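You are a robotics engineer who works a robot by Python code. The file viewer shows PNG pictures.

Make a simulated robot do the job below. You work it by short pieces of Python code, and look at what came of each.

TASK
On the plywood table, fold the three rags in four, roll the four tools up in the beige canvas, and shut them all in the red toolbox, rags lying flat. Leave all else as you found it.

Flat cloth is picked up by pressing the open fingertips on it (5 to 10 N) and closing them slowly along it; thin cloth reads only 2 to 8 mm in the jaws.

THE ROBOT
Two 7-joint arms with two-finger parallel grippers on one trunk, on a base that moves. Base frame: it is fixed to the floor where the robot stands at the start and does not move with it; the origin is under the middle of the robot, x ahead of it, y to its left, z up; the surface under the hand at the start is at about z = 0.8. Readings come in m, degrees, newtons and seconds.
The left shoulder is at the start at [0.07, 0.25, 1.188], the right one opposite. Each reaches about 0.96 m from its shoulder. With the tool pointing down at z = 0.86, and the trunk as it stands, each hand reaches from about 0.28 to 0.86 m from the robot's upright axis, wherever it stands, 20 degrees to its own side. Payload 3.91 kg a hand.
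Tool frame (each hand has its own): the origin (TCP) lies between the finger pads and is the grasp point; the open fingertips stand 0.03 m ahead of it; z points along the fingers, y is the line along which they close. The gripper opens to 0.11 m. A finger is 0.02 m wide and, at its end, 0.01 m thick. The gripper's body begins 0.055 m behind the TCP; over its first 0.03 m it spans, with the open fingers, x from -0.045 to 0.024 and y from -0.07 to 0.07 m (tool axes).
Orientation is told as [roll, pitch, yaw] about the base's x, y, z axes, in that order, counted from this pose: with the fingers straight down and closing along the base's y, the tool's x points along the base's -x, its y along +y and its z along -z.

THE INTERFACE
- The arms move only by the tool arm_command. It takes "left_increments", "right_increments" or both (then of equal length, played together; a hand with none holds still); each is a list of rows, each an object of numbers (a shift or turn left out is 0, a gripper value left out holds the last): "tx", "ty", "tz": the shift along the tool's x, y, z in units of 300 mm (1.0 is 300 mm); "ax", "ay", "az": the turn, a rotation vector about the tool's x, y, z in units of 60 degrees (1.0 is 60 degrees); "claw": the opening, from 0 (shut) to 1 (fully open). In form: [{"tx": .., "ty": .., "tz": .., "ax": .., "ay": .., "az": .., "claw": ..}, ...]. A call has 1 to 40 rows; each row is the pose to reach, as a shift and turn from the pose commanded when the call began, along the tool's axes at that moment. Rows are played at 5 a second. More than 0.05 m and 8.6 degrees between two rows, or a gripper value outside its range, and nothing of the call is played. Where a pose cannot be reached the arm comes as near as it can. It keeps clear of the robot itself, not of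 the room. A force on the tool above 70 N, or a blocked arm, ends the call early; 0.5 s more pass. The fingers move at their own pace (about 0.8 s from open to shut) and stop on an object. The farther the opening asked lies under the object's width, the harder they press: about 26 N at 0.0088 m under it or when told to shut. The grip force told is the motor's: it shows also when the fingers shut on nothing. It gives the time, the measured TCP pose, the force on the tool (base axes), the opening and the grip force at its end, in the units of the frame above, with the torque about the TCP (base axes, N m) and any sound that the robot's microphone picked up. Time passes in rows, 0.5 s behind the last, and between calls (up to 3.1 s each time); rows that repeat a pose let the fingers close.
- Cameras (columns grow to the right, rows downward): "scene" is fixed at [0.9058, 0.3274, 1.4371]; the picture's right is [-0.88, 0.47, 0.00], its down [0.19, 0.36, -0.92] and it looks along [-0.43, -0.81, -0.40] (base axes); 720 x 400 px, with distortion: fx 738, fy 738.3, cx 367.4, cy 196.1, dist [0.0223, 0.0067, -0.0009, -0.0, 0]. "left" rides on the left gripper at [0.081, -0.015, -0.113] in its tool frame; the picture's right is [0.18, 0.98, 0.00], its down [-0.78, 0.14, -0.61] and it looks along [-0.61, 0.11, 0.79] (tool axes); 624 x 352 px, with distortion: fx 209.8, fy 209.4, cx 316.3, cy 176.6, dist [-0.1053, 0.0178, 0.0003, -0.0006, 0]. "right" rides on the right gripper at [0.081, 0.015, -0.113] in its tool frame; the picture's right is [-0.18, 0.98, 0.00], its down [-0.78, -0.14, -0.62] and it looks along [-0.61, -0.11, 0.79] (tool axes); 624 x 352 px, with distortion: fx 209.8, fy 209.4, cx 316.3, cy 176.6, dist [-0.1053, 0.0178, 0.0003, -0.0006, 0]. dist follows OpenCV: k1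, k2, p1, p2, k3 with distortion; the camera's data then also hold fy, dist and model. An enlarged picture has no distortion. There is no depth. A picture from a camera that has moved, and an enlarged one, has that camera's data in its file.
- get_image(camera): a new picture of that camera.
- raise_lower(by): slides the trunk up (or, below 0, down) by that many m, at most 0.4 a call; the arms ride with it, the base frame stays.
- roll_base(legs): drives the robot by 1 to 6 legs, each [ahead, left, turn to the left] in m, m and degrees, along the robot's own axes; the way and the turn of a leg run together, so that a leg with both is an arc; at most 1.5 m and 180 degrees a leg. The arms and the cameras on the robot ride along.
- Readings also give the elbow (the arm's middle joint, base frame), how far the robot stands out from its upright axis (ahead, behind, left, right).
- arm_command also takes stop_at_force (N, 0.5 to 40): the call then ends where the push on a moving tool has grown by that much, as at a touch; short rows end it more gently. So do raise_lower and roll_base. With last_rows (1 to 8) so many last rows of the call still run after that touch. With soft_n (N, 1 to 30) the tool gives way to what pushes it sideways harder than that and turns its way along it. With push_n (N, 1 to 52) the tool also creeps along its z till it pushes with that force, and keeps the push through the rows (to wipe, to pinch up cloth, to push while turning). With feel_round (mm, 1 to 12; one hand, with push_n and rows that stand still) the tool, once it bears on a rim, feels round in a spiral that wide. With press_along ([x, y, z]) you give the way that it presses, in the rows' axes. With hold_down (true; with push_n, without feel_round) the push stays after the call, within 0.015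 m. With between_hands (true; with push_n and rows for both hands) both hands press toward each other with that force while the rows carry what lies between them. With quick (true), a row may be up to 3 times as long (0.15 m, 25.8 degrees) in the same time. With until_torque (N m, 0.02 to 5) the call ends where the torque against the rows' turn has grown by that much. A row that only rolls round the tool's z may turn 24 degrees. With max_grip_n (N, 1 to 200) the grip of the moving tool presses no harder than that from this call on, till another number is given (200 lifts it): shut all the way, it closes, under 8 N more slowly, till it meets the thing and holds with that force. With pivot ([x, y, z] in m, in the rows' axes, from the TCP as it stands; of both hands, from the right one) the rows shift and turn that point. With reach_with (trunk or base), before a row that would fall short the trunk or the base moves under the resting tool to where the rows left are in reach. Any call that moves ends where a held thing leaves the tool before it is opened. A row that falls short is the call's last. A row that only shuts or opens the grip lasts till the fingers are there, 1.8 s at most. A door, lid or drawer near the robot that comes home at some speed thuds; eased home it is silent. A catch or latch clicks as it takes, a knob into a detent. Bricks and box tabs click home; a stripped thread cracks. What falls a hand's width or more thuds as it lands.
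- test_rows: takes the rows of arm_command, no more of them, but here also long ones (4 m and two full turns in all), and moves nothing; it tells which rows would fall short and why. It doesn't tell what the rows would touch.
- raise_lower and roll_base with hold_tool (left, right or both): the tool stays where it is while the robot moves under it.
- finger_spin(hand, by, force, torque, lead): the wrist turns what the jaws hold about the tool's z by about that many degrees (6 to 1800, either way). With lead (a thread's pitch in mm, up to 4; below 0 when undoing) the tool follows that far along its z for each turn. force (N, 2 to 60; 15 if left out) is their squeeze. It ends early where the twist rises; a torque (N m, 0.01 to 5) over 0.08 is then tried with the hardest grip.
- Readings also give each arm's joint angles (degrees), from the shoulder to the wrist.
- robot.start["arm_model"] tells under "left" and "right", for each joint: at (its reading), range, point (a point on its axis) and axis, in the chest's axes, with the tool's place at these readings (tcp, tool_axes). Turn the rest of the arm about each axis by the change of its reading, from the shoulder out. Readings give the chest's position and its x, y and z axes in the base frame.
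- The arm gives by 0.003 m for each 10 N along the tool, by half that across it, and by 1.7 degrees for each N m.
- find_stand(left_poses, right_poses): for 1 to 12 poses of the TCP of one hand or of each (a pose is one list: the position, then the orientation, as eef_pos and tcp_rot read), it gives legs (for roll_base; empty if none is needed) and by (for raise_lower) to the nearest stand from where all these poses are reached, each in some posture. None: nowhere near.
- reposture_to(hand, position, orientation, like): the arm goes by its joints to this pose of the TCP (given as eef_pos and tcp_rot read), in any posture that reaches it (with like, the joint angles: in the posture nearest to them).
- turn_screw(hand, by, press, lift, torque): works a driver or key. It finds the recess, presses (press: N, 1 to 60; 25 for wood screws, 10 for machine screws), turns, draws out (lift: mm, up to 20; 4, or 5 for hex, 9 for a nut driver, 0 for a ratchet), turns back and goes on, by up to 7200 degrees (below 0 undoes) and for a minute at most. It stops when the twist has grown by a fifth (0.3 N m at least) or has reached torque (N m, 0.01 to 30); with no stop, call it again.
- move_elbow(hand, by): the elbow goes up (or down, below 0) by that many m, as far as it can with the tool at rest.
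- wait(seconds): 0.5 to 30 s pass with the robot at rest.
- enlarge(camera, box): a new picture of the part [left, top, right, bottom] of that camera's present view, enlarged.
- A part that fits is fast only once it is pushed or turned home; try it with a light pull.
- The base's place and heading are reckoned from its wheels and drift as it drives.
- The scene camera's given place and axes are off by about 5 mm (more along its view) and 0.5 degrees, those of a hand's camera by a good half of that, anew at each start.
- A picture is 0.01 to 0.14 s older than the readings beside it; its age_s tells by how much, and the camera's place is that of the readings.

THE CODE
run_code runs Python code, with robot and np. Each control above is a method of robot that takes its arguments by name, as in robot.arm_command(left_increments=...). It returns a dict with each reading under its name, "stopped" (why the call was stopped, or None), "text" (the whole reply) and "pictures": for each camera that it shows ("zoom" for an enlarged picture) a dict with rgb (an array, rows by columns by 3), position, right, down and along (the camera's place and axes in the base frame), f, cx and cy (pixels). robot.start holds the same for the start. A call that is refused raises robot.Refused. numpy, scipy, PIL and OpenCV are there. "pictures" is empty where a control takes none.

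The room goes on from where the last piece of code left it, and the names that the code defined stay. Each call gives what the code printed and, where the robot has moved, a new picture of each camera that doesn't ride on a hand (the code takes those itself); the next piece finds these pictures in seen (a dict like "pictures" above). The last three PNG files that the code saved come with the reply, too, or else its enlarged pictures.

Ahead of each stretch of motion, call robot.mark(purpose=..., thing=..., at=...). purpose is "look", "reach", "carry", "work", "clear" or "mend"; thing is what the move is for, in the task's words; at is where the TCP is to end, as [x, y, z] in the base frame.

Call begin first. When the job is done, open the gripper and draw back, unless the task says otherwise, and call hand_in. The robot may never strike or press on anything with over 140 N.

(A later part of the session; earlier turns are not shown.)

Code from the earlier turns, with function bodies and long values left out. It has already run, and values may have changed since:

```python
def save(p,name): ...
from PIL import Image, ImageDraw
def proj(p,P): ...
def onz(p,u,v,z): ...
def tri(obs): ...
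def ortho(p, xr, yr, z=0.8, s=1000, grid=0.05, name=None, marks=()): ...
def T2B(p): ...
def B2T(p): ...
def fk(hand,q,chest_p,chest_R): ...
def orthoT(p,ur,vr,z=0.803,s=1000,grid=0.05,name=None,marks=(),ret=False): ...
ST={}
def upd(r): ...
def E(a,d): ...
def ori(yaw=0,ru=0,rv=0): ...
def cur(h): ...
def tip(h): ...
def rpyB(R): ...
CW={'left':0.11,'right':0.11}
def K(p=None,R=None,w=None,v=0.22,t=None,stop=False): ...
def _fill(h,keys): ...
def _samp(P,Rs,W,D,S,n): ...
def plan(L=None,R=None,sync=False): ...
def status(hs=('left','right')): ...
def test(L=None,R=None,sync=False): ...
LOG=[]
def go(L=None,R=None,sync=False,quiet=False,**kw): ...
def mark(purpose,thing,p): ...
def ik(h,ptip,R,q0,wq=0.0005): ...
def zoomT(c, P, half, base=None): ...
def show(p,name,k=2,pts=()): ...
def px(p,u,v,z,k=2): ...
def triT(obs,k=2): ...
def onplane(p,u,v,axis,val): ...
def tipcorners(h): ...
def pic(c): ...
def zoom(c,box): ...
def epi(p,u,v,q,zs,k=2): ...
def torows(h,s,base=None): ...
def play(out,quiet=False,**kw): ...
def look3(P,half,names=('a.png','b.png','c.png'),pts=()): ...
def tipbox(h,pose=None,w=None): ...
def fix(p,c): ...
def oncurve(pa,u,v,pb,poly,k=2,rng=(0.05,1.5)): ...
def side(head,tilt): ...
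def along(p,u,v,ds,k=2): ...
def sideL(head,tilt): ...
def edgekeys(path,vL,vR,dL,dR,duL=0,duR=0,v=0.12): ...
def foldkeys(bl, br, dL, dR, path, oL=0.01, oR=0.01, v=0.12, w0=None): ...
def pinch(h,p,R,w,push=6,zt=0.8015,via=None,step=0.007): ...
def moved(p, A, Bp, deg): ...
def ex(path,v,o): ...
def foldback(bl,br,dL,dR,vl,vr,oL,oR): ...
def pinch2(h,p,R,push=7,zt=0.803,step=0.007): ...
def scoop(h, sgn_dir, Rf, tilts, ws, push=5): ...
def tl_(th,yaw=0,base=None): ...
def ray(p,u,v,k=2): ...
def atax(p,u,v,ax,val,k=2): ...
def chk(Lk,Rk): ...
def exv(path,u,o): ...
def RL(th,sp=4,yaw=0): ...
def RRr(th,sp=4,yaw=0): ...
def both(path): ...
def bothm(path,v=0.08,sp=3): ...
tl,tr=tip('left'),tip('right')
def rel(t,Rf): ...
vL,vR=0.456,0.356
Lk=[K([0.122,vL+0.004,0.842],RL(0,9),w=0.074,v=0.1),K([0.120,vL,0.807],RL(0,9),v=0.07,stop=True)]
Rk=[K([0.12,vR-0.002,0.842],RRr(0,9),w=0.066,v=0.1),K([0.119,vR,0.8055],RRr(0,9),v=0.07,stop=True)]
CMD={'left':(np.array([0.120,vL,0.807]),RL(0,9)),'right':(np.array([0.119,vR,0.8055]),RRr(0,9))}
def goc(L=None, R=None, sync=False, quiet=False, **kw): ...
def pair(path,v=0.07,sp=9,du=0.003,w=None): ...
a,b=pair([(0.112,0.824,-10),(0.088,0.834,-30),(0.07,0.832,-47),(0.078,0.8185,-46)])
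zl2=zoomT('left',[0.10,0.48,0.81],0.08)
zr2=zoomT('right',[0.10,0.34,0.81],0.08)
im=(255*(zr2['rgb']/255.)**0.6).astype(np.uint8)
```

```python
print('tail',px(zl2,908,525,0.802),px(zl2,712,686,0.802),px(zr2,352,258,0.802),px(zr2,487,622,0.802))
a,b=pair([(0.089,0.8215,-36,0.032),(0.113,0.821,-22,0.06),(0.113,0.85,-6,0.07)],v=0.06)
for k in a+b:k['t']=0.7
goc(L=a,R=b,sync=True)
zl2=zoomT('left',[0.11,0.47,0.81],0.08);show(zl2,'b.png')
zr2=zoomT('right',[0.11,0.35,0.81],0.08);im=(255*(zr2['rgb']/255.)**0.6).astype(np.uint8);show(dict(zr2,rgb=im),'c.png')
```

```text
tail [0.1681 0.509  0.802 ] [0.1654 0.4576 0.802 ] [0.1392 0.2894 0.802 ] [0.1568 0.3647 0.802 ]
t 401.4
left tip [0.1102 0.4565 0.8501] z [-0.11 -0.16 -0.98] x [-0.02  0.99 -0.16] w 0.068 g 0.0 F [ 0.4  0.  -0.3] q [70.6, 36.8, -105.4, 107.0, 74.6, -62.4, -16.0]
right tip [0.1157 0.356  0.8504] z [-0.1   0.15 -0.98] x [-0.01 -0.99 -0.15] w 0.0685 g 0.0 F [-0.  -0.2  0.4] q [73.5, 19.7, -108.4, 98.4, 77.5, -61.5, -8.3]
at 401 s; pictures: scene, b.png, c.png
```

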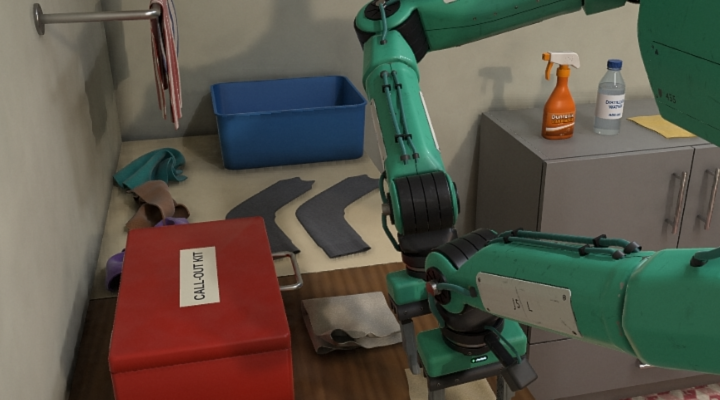

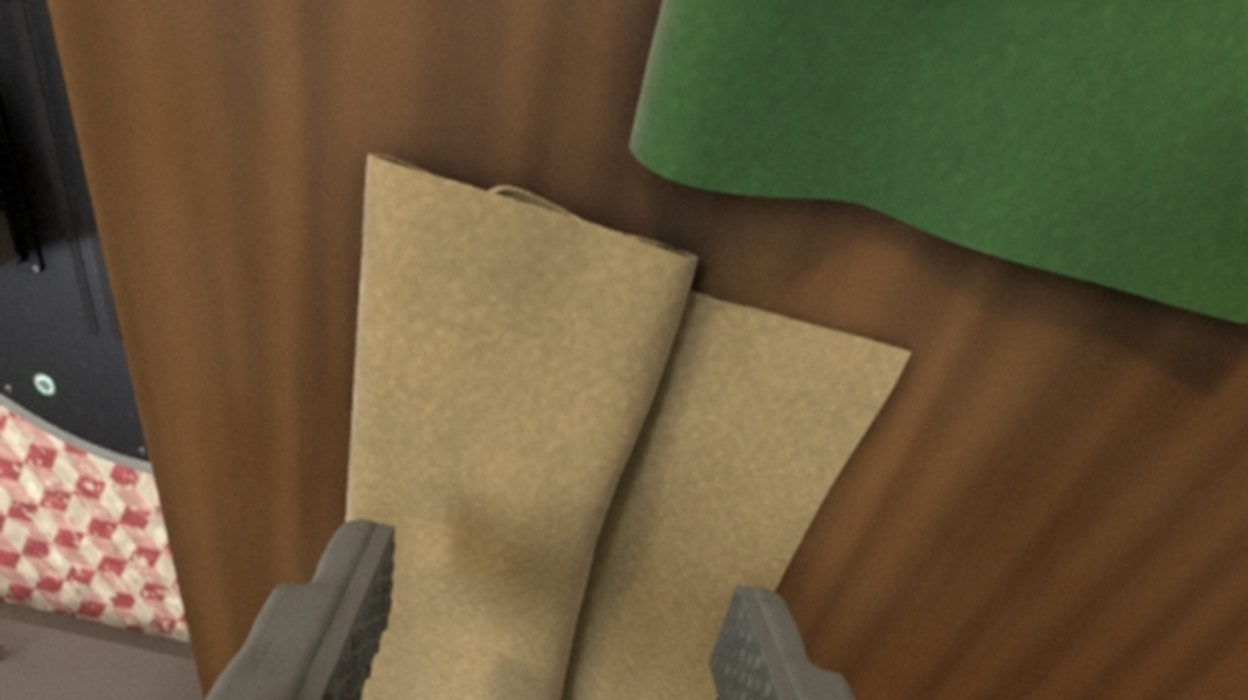

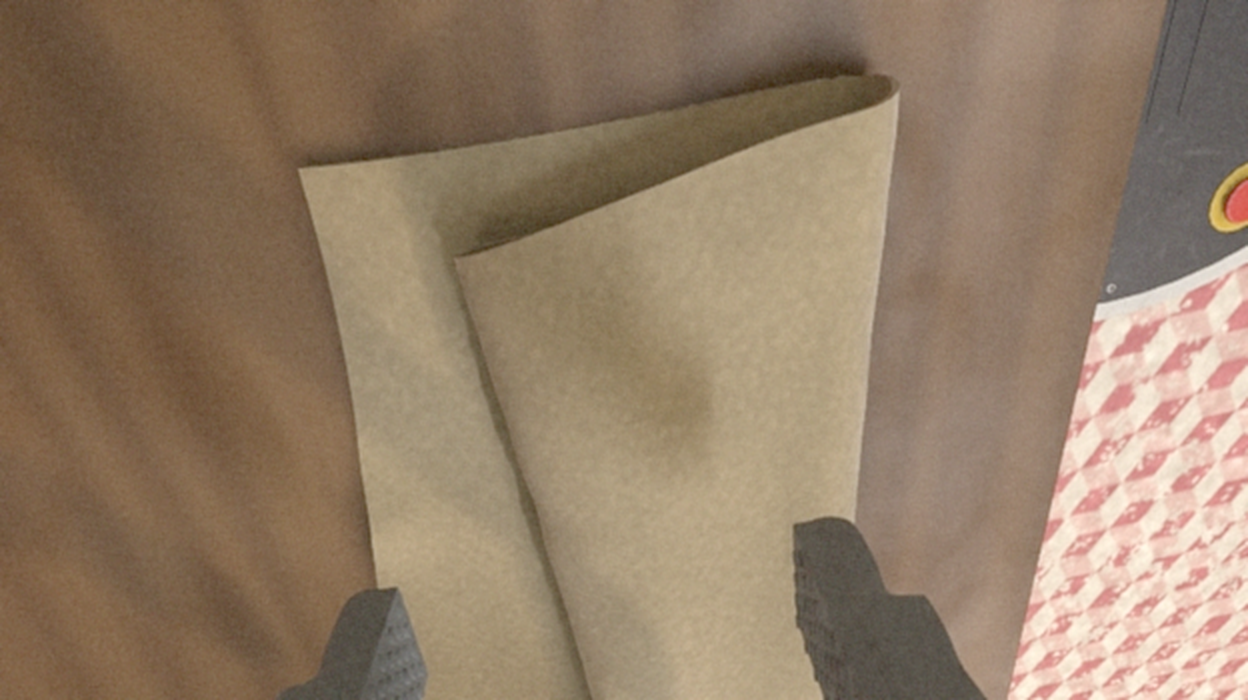

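```python
print('L',[px(zl2,*q).round(3) for q in [(368,155,0.812),(347,515,0.812),(696,257,0.812),(610,500,0.812),(565,690,0.812),(910,351,0.802),(780,588,0.802),(490,190,0.81)]])
print('R',[px(zr2,*q).round(3) for q in [(898,90,0.812),(857,520,0.812),(455,258,0.81),(520,480,0.812),(590,690,0.812),(300,168,0.802),(378,588,0.802)]])
zl3=zoomT('left',[0.10,0.51,0.81],0.035);im=(255*(zl3['rgb']/255.)**0.6).astype(np.uint8);show(dict(zl3,rgb=im),'b.png')
zr3=zoomT('right',[0.09,0.305,0.81],0.04);im=(255*(zr3['rgb']/255.)**0.5).astype(np.uint8);show(dict(zr3,rgb=im),'c.png')
hl=pic('left');hr=pic('right')
I1=orthoT([hr,zr2],(0.0,0.22),(0.27,0.42),z=0.812,s=3000,grid=0.02);I2=orthoT([hl,zl2],(0.0,0.22),(0.40,0.56),z=0.812,s=3000,grid=0.02)
I=Image.new('RGB',(I1.width+I2.width,I1.height));I.paste(I2,(0,0));I.paste(I1,(I2.width,0));I.save('a.png')
```

```text
L [array([0.056, 0.519, 0.812]), array([0.05 , 0.44 , 0.812]), array([0.12 , 0.515, 0.812]), array([0.115, 0.461, 0.812]), array([0.116, 0.395, 0.812]), array([0.169, 0.506, 0.802]), array([0.166, 0.441, 0.802]), array([0.079, 0.517, 0.81 ])]
R [array([0.052, 0.298, 0.812]), array([0.056, 0.378, 0.812]), array([0.127, 0.307, 0.81 ]), array([0.126, 0.35 , 0.812]), array([0.122, 0.411, 0.812]), array([0.149, 0.291, 0.802]), array([0.165, 0.375, 0.802])]
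at 401 s; pictures: b.png, c.png, a.png
```

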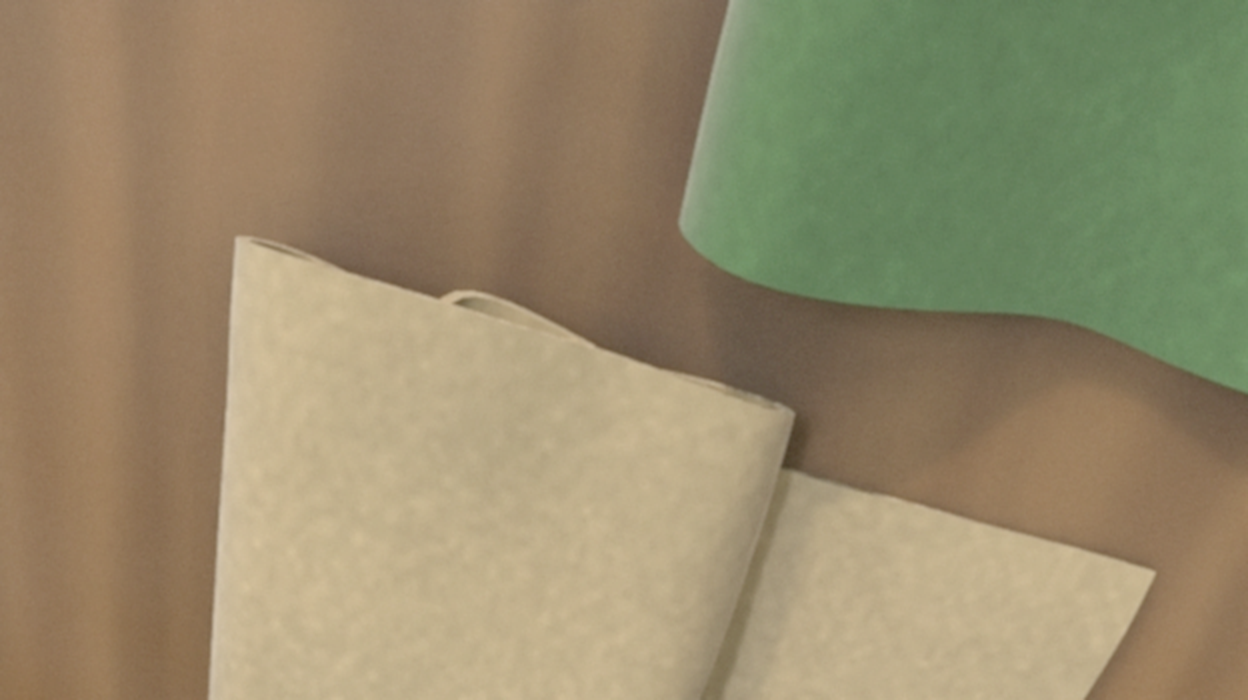

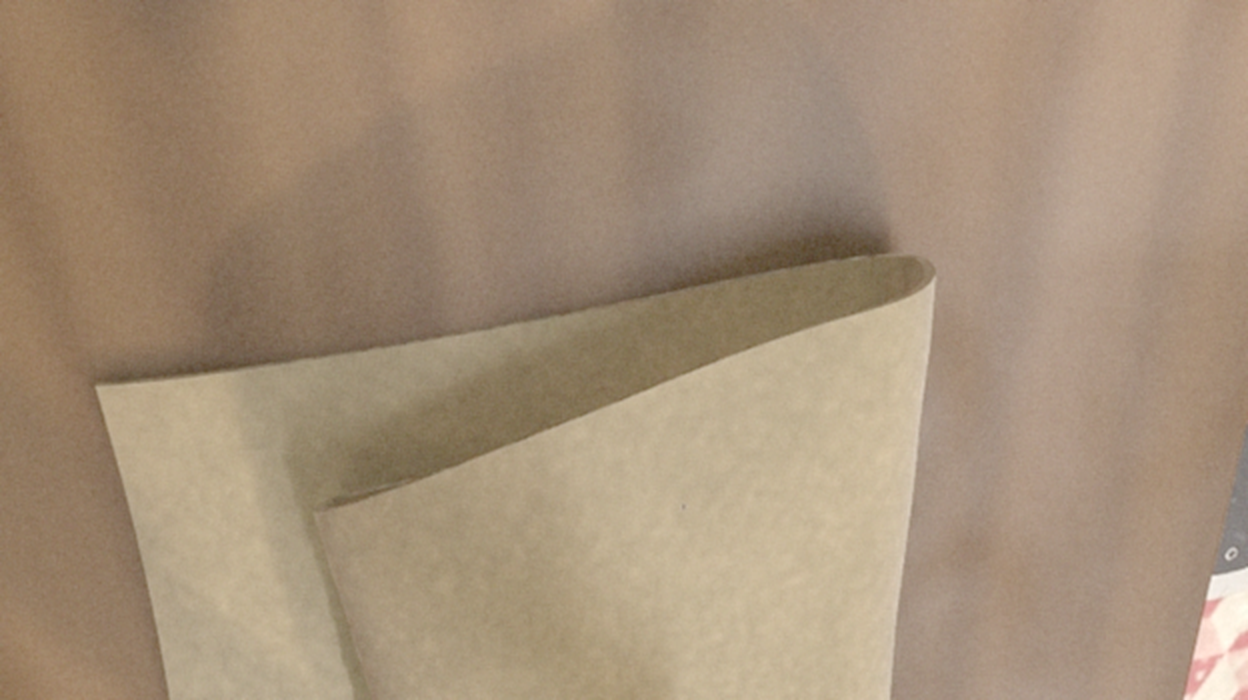

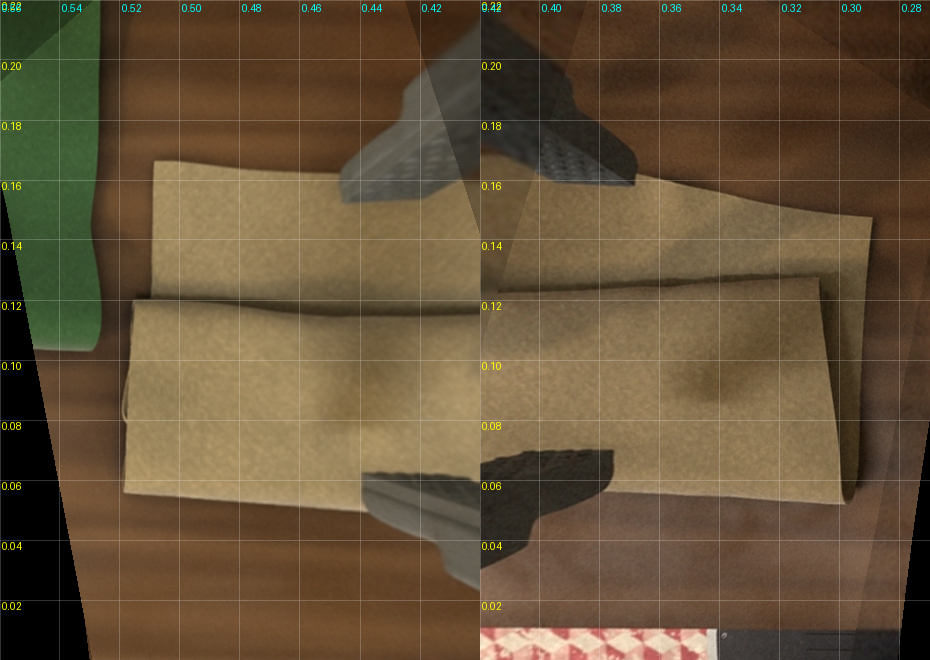

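```python
mark('work','beige canvas, roll',[0.085,vL,0.806])
Lk=[K([0.086,vL,0.838],RL(0,9),w=0.082,v=0.1),K([0.084,vL,0.8065],RL(0,9),v=0.07,stop=True)]
Rk=[K([0.092,vR,0.838],RRr(0,9),w=0.084,v=0.1),K([0.091,vR,0.805],RRr(0,9),v=0.07,stop=True)]
goc(L=Lk,R=Rk,sync=True,quiet=True)
goc(L=[K([0.078,vL,0.8065],w=0.027,t=1.4),K([0.0775,vL,0.807],t=0.4)],R=[K([0.084,vR,0.805],w=0.027,t=1.4),K([0.0835,vR,0.8055],t=0.4)],sync=True)
zl2=zoomT('left',[0.10,0.48,0.81],0.07);show(zl2,'b.png')
zr2=zoomT('right',[0.10,0.34,0.81],0.07);im=(255*(zr2['rgb']/255.)**0.6).astype(np.uint8);show(dict(zr2,rgb=im),'c.png')
```

```text
t 405.0
left tip [0.0785 0.456  0.8065] z [-0.01 -0.16 -0.99] x [-0.    0.99 -0.16] w 0.0295 g 0.7 F [ 0.4  0.1 -0.1] q [66.0, 37.1, -109.3, 110.5, 59.3, -58.0, -6.7]
right tip [0.0834 0.3555 0.8049] z [ 0.    0.15 -0.99] x [ 0.   -0.99 -0.15] w 0.029 g 0.9 F [ 0.4 -0.4  0.1] q [70.0, 18.8, -113.4, 102.0, 62.3, -58.3, 2.7]
at 405 s; pictures: scene, b.png, c.png
```

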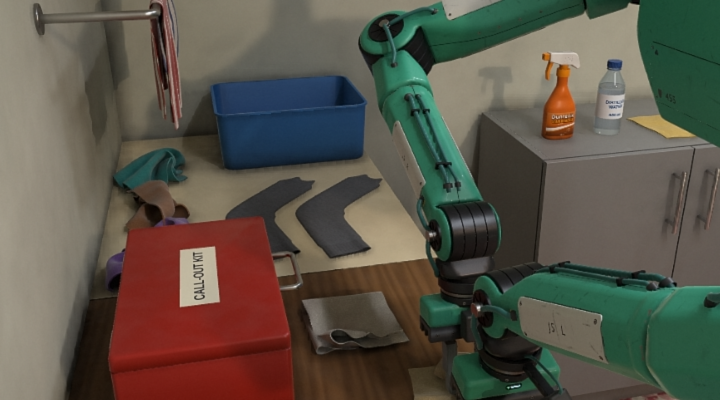

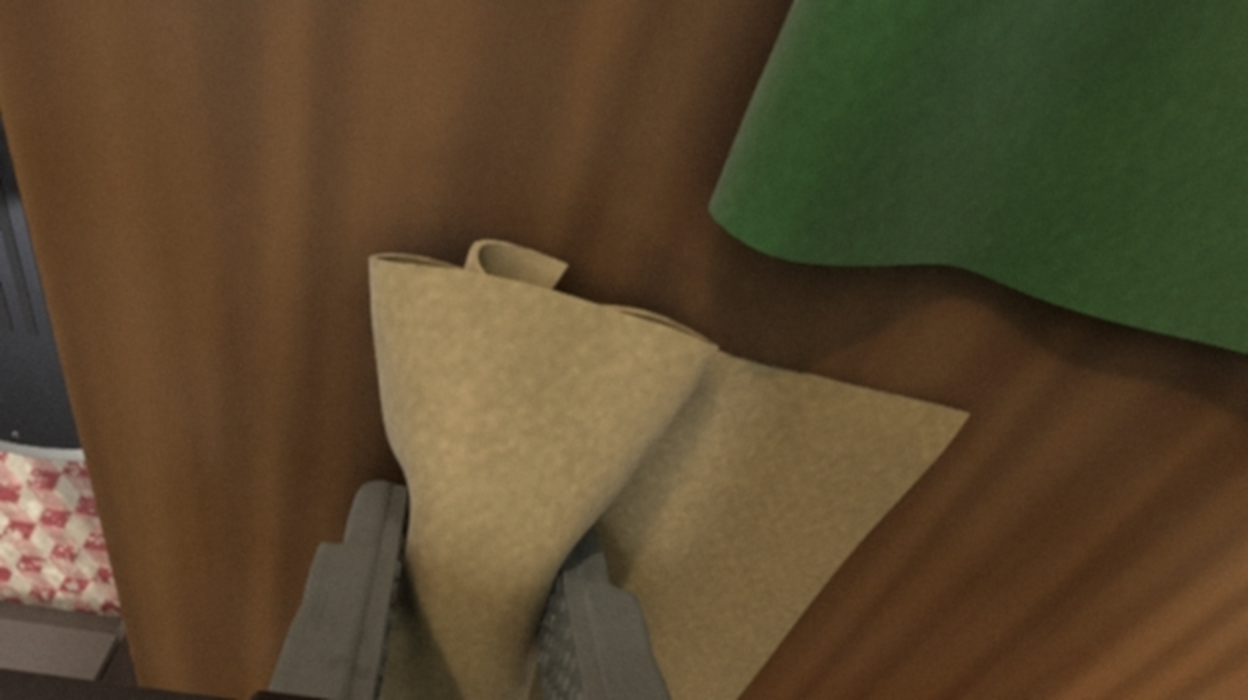

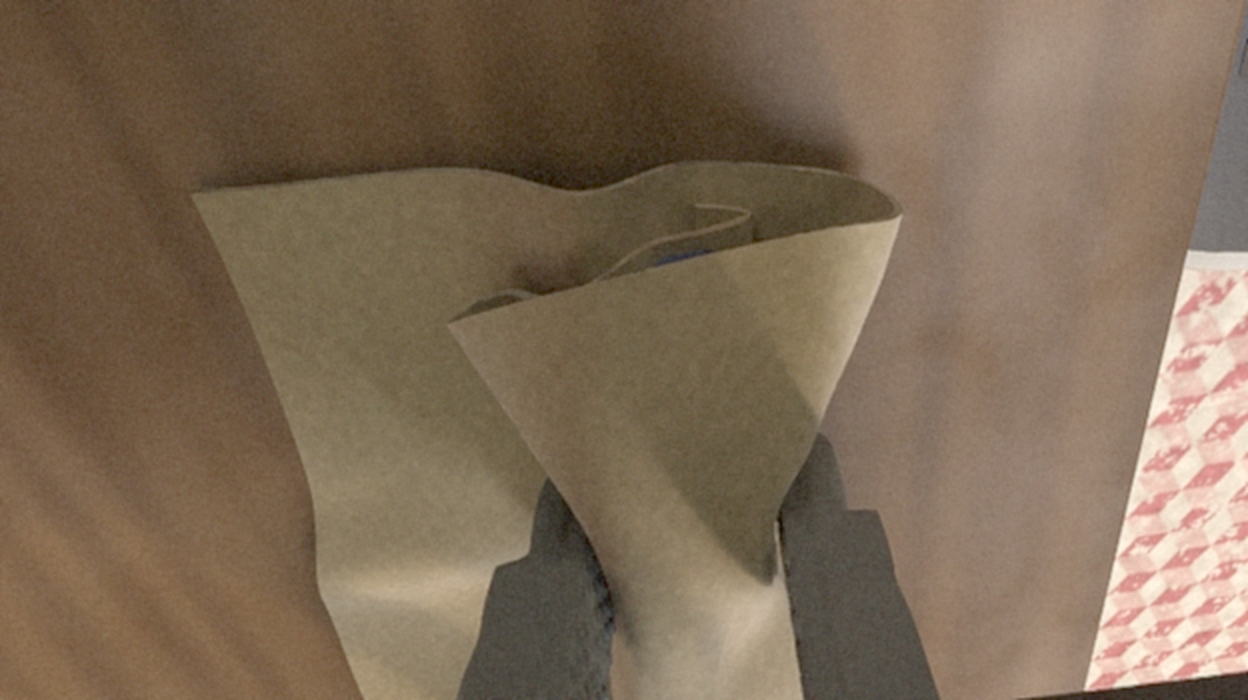

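```python
print('tail',px(zl2,968,412,0.802),px(zl2,742,695,0.802),px(zr2,192,193,0.802),px(zr2,317,560,0.802))
def tipkeys(uF,w,tilts,back=0.0,z0=0.8025):
    out=[]
    for i,th in enumerate(tilts):
        c,s=np.cos(np.radians(th)),np.sin(np.radians(th));r=w/2+0.009
        out.append((uF-back*(i+1)/len(tilts)-r*c,z0+r*s+0.002*(1-th/45),-th,w))
    return out
P=tipkeys(0.081+0.0145+0.009,0.025,[14,30,45],back=0.01);print(np.round(P,4))
a,b=pair(P)
for k in b:k['p'][2]-=0.0013
test(L=a,R=b,sync=True)
goc(L=a,R=b,sync=True)
zl2=zoomT('left',[0.10,0.48,0.81],0.07);show(zl2,'b.png')
zr2=zoomT('right',[0.10,0.34,0.81],0.07);im=(255*(zr2['rgb']/255.)**0.6).astype(np.uint8);show(dict(zr2,rgb=im),'c.png')
```

```text
tail [0.1673 0.5047 0.802 ] [0.1633 0.4145 0.802 ] [0.1436 0.2919 0.802 ] [0.1575 0.3584 0.802 ]
[[  0.0803   0.8091 -14.       0.025 ]
 [  0.0792   0.8139 -30.       0.025 ]
 [  0.0793   0.8177 -45.       0.025 ]]
8 rows: every row is in reach
STOPPED: stopped in row 8 (right hand): the held thing left the tool; the commanded pose is now the measured one
t 407.1
left tip [0.0762 0.4565 0.8168] z [-0.64 -0.16 -0.75] x [-0.1   0.99 -0.12] w 0.0265 g 0.2 F [-0.1  0.3 -0.7] q [63.7, 28.8, -102.2, 82.9, 108.4, -78.7, -37.8]
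right tip [0.0815 0.3564 0.8171] z [-0.64  0.16 -0.75] x [-0.1  -0.99 -0.12] w 0.0262 g 0.2 F [0.8 0.6 3.4] q [64.2, 13.7, -103.0, 73.5, 111.1, -77.7, -34.0]
at 407 s; pictures: scene, b.png, c.png
```

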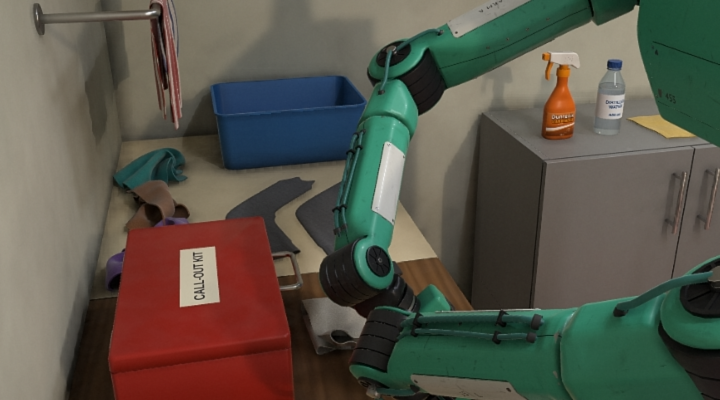

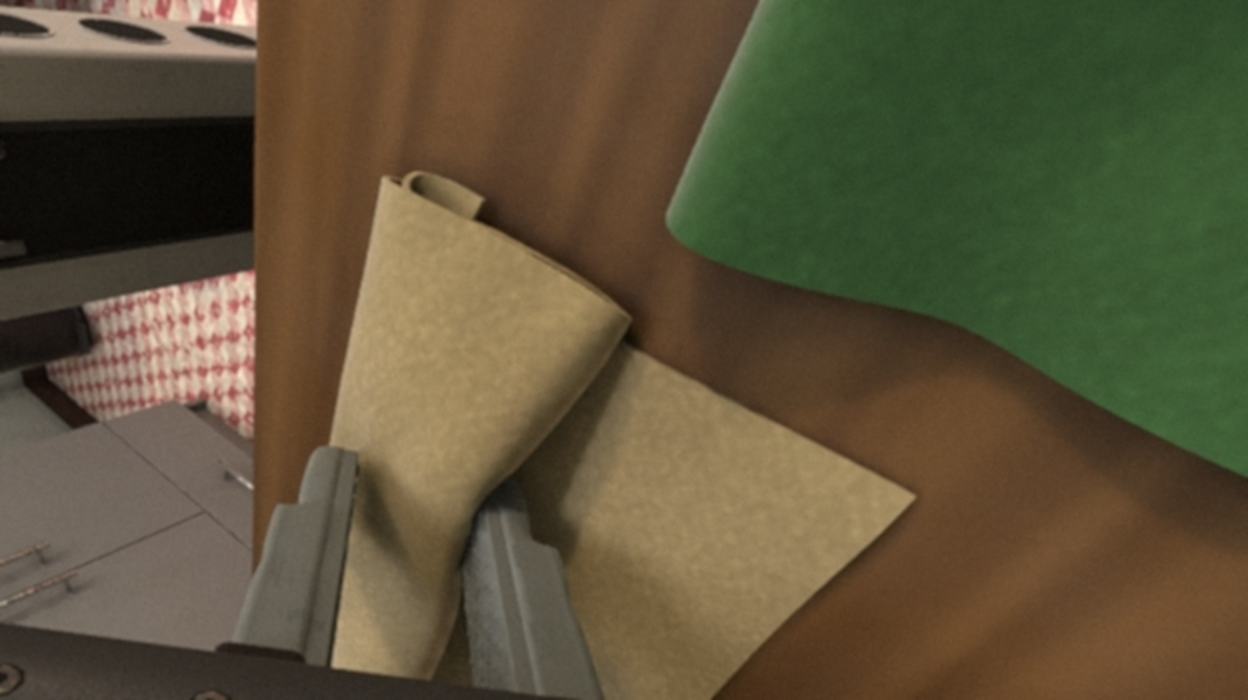

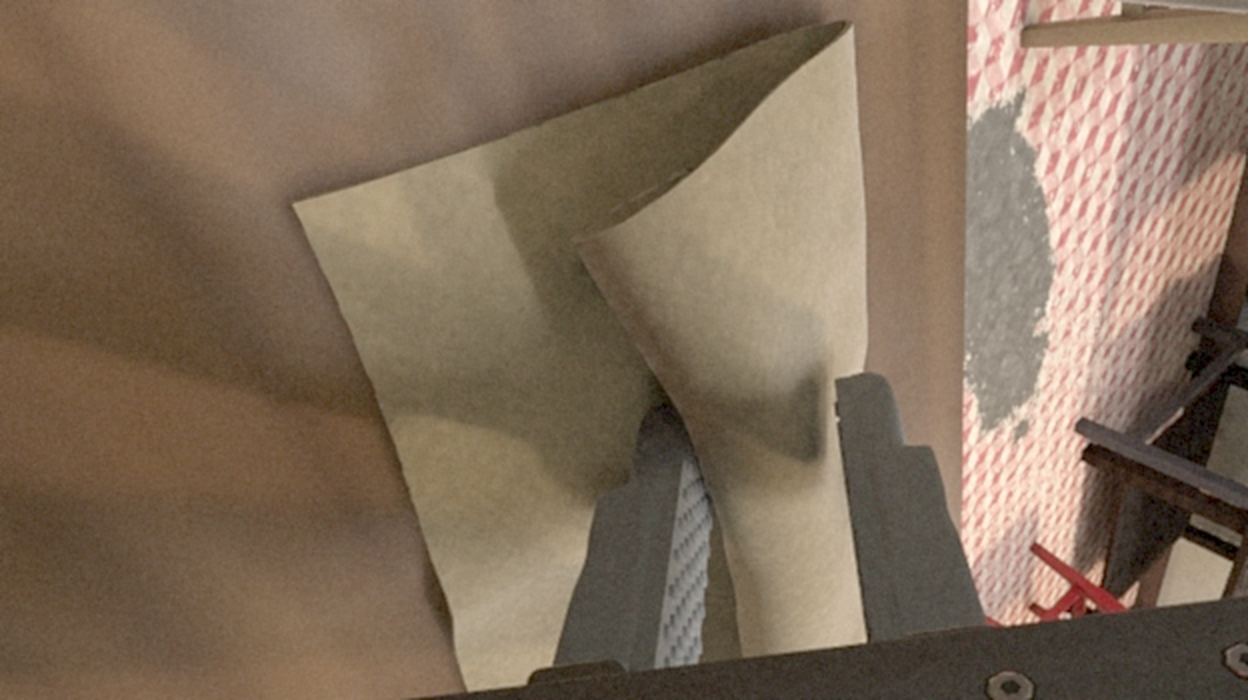

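```python
print('L',[px(zl2,*q).round(3) for q in [(382,180,0.812),(335,420,0.812),(630,318,0.812),(915,496,0.802),(715,695,0.802)]])
print('R',[px(zr2,*q).round(3) for q in [(852,28,0.812),(868,340,0.812),(578,242,0.815),(292,204,0.802),(450,610,0.802)]])
for h in ('left','right'): CMD[h]=(tip(h),cur(h)[1])
a,b=pair([(0.080,0.832,-26,0.046),(0.071,0.833,-8,0.07),(0.069,0.8065,0,0.074)],v=0.07)
b[-1]['p'][2]-=0.0015
test(L=a,R=b,sync=True)
```

```text
L [array([0.049, 0.518, 0.812]), array([0.044, 0.46 , 0.812]), array([0.108, 0.516, 0.812]), array([0.16 , 0.507, 0.802]), array([0.158, 0.449, 0.802])]
R [array([0.046, 0.297, 0.812]), array([0.048, 0.355, 0.812]), array([0.106, 0.305, 0.815]), array([0.135, 0.29 , 0.802]), array([0.148, 0.359, 0.802])]
8 rows: every row is in reach
at 407 s; pictures: scene
```

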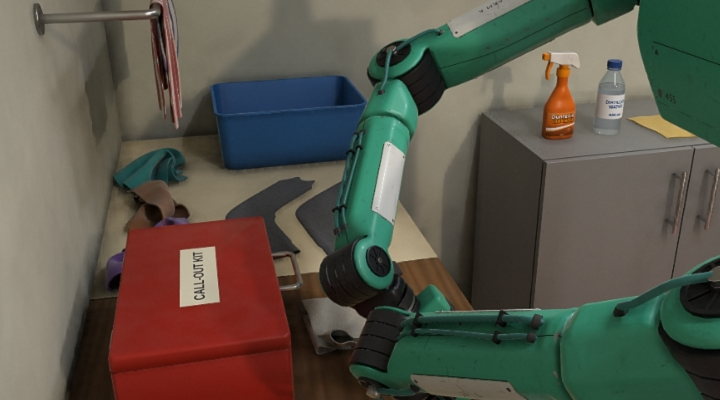

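```python
mark('mend','beige canvas, roll',[0.074,vL,0.806])
a,b=pair([(0.084,0.834,-26,0.046),(0.076,0.836,-8,0.072),(0.075,0.8065,0,0.076)],v=0.07,du=0.002)
b[-1]['p'][2]-=0.0015
goc(L=a,R=b,sync=True)
mark('work','beige canvas, roll',[0.074,vL,0.806])
goc(L=[K([0.070,vL,0.8068],w=0.012,t=1.4),K([0.0695,vL,0.808],w=0.0,t=0.2),K([0.0695,vL,0.8085],t=0.3)],R=[K([0.076,vR,0.8055],w=0.012,t=1.4),K([0.0755,vR,0.807],w=0.0,t=0.2),K([0.0755,vR,0.8075],t=0.3)],sync=True)
zl2=zoomT('left',[0.09,0.48,0.81],0.07);show(zl2,'b.png')
zr2=zoomT('right',[0.09,0.34,0.81],0.07);im=(255*(zr2['rgb']/255.)**0.6).astype(np.uint8);show(dict(zr2,rgb=im),'c.png')
```

```text
t 409.4
left tip [0.074  0.4565 0.8067] z [ 0.   -0.16 -0.99] x [ 0.    0.99 -0.16] w 0.0755 g 0.1 F [ 0.3  0.1 -0.2] q [66.0, 37.1, -109.9, 111.2, 57.8, -58.1, -5.5]
right tip [0.077  0.3562 0.804 ] z [-0.    0.15 -0.99] x [ 0.   -0.99 -0.15] w 0.0752 g 0.1 F [-0.  -0.2  0.3] q [70.2, 18.6, -114.4, 102.6, 62.0, -57.3, 3.9]
t 413.0
left tip [0.0701 0.4558 0.8093] z [ 0.   -0.16 -0.99] x [-0.    0.99 -0.16] w 0.0177 g 26.0 F [-1.8 -0.3  1.5] q [65.9, 37.3, -109.8, 112.0, 57.5, -58.7, -4.9]
right tip [0.0773 0.3557 0.8081] z [-0.    0.15 -0.99] x [-0.   -0.99 -0.15] w 0.0177 g 25.3 F [ 2.9 -0.   4.5] q [70.5, 18.8, -114.1, 103.0, 62.2, -57.8, 4.1]
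at 413 s; pictures: scene, b.png, c.png
```

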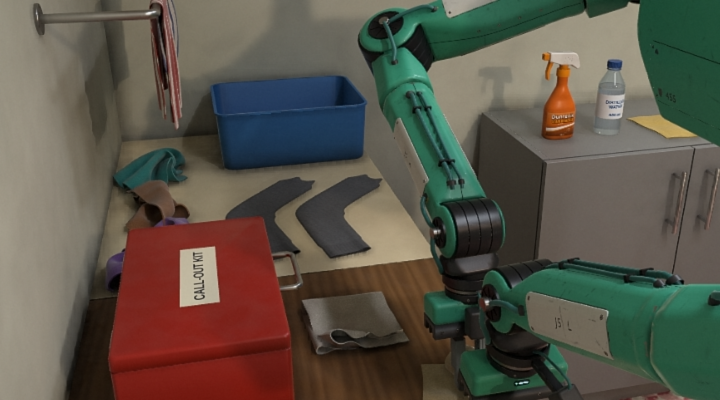

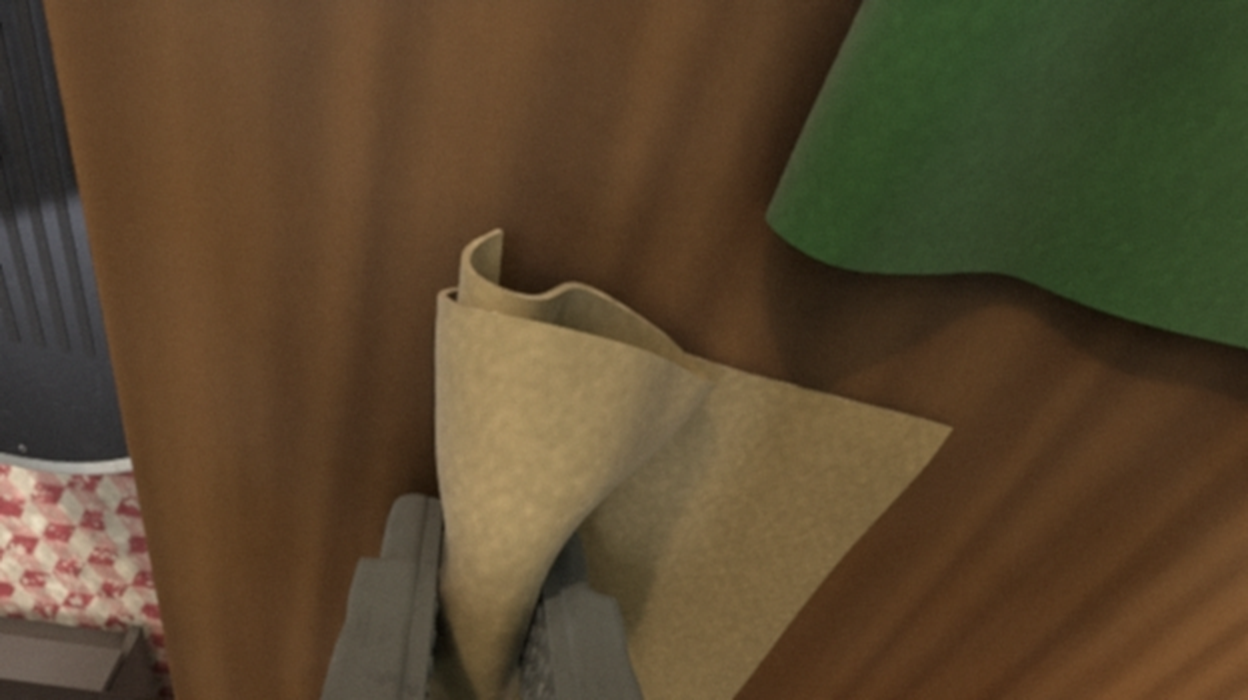

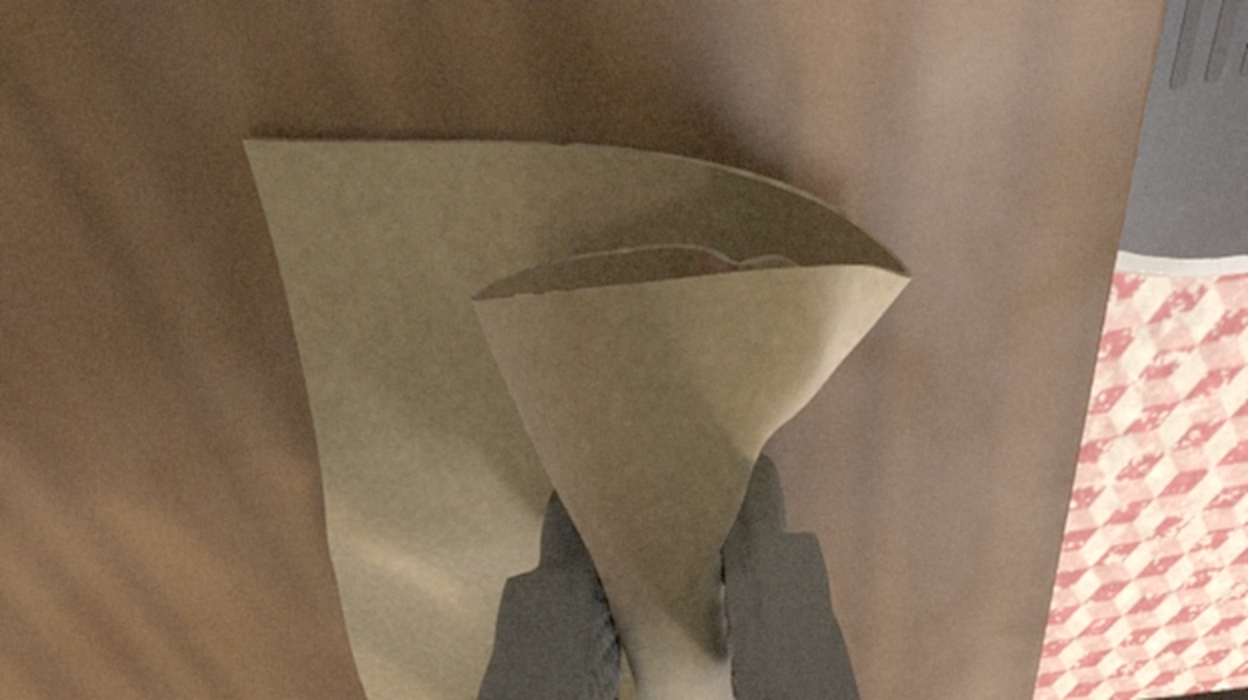

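```python
a,b=pair([(0.073,0.812,-15),(0.072,0.8155,-32),(0.072,0.8175,-48)],du=0.0037)
for k in b:k['p'][2]-=0.001
goc(L=a,R=b,sync=True)
zl2=zoomT('left',[0.09,0.48,0.81],0.07);show(zl2,'a.png')
a,b=pair([(0.084,0.8205,-37,0.032),(0.108,0.821,-22,0.06),(0.104,0.85,-6,0.074)],v=0.06)
for k in a+b:k['t']=0.7
goc(L=a,R=b,sync=True)
zl2=zoomT('left',[0.10,0.47,0.81],0.08);show(zl2,'b.png')
zr2=zoomT('right',[0.10,0.35,0.81],0.08);im=(255*(zr2['rgb']/255.)**0.6).astype(np.uint8);show(dict(zr2,rgb=im),'c.png')
```

```text
t 415.2
left tip [0.0689 0.4558 0.8177] z [-0.73 -0.16 -0.66] x [-0.12  0.99 -0.11] w 0.0173 g 24.5 F [ 0.4  0.5 -1.8] q [63.1, 26.6, -103.1, 77.8, 114.9, -83.4, -41.0]
right tip [0.0749 0.3556 0.816 ] z [-0.74  0.15 -0.66] x [-0.11 -0.99 -0.1 ] w 0.0175 g 24.9 F [-0.4 -0.2  1. ] q [62.1, 11.7, -102.0, 67.4, 116.0, -83.8, -36.9]
t 417.8
left tip [0.1022 0.4564 0.8507] z [-0.1  -0.16 -0.98] x [-0.02  0.99 -0.16] w 0.0717 g 0.0 F [ 0.2  0.1 -0.3] q [72.5, 36.7, -108.4, 108.4, 74.2, -60.5, -13.8]
right tip [0.1064 0.3558 0.8495] z [-0.1   0.16 -0.98] x [-0.02 -0.99 -0.16] w 0.0717 g 0.1 F [-0.3 -0.1  0.2] q [75.7, 19.2, -111.9, 99.9, 77.8, -58.5, -5.9]
at 418 s; pictures: scene, a.png, b.png, c.png
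```

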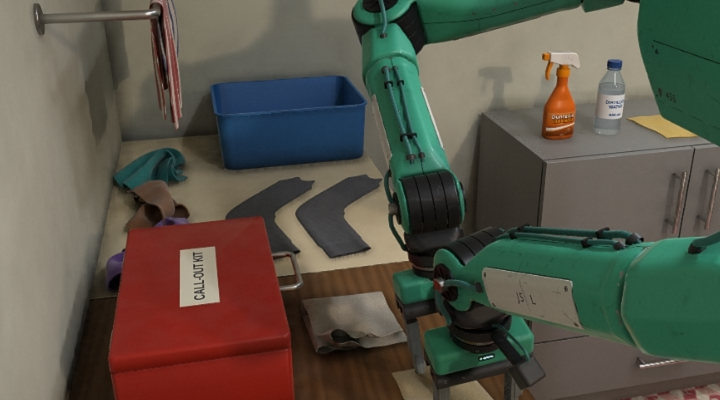

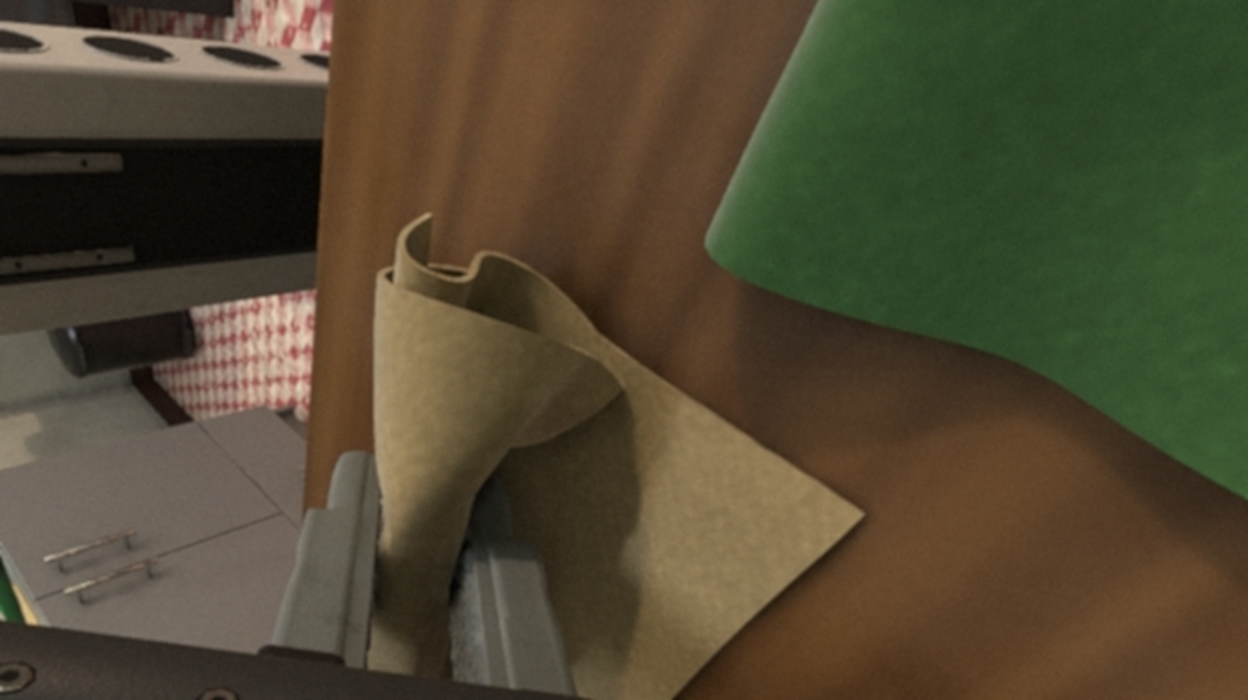

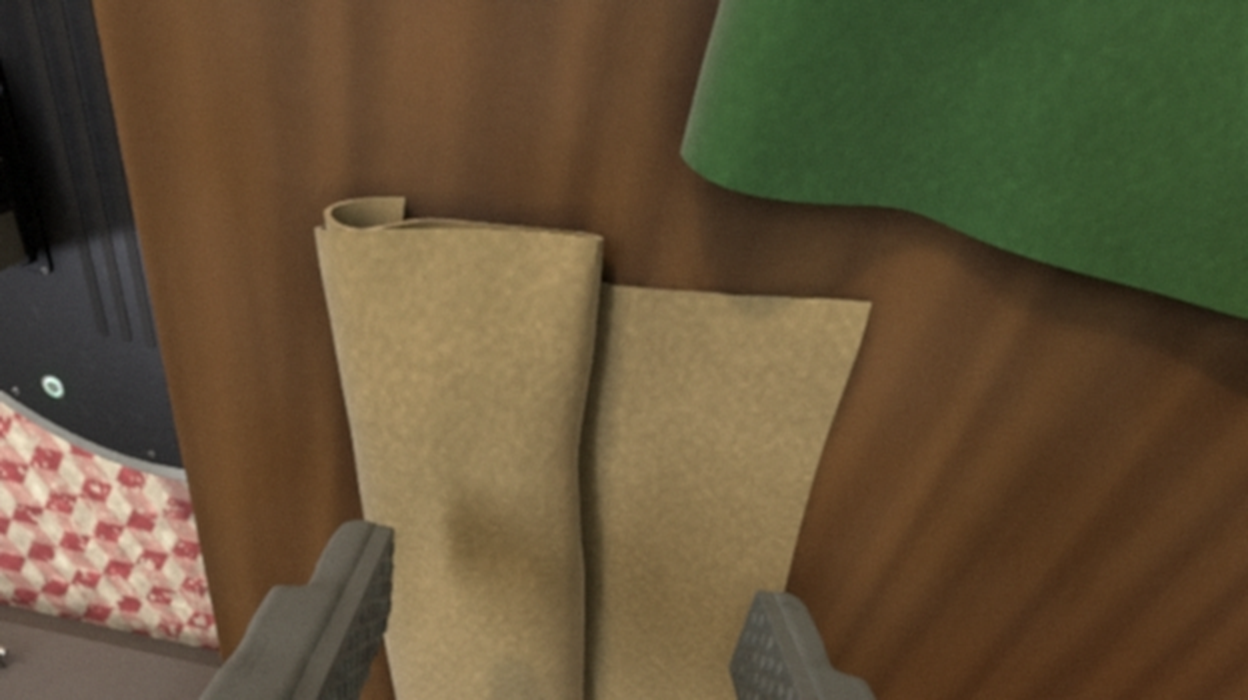

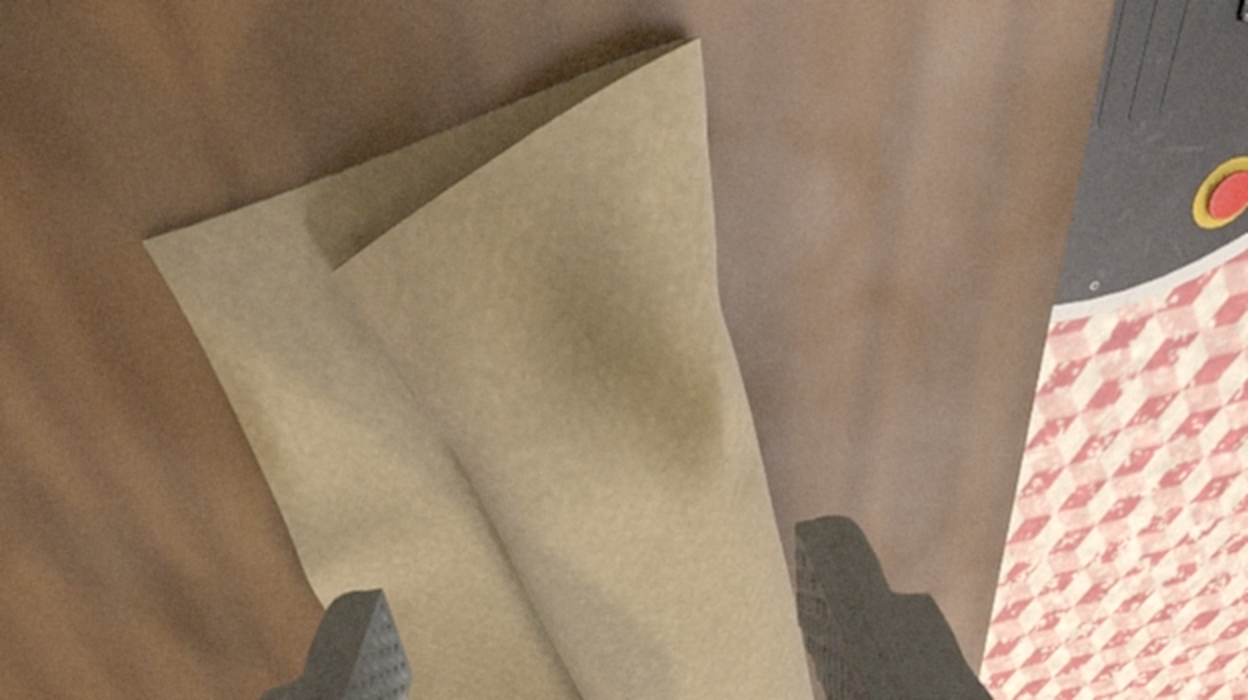

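```python
def rollview(name='a.png',ur=(0.0,0.22),z=0.812):
    hl=pic('left');hr=pic('right')
    I1=orthoT([hr,zr2],ur,(0.26,0.41),z=z,s=3000,grid=0.02);I2=orthoT([hl,zl2],ur,(0.41,0.56),z=z,s=3000,grid=0.02)
    I=Image.new('RGB',(I1.width+I2.width,I1.height));I.paste(I2,(0,0));I.paste(I1,(I2.width,0));I=Image.fromarray((255*(np.asarray(I)/255.)**0.7).astype(np.uint8));I.save(name)
rollview()
hs=zoom('scene',[370,340,480,400]);show(hs,'b.png')
```

```text
at 418 s; pictures: a.png, b.png
```

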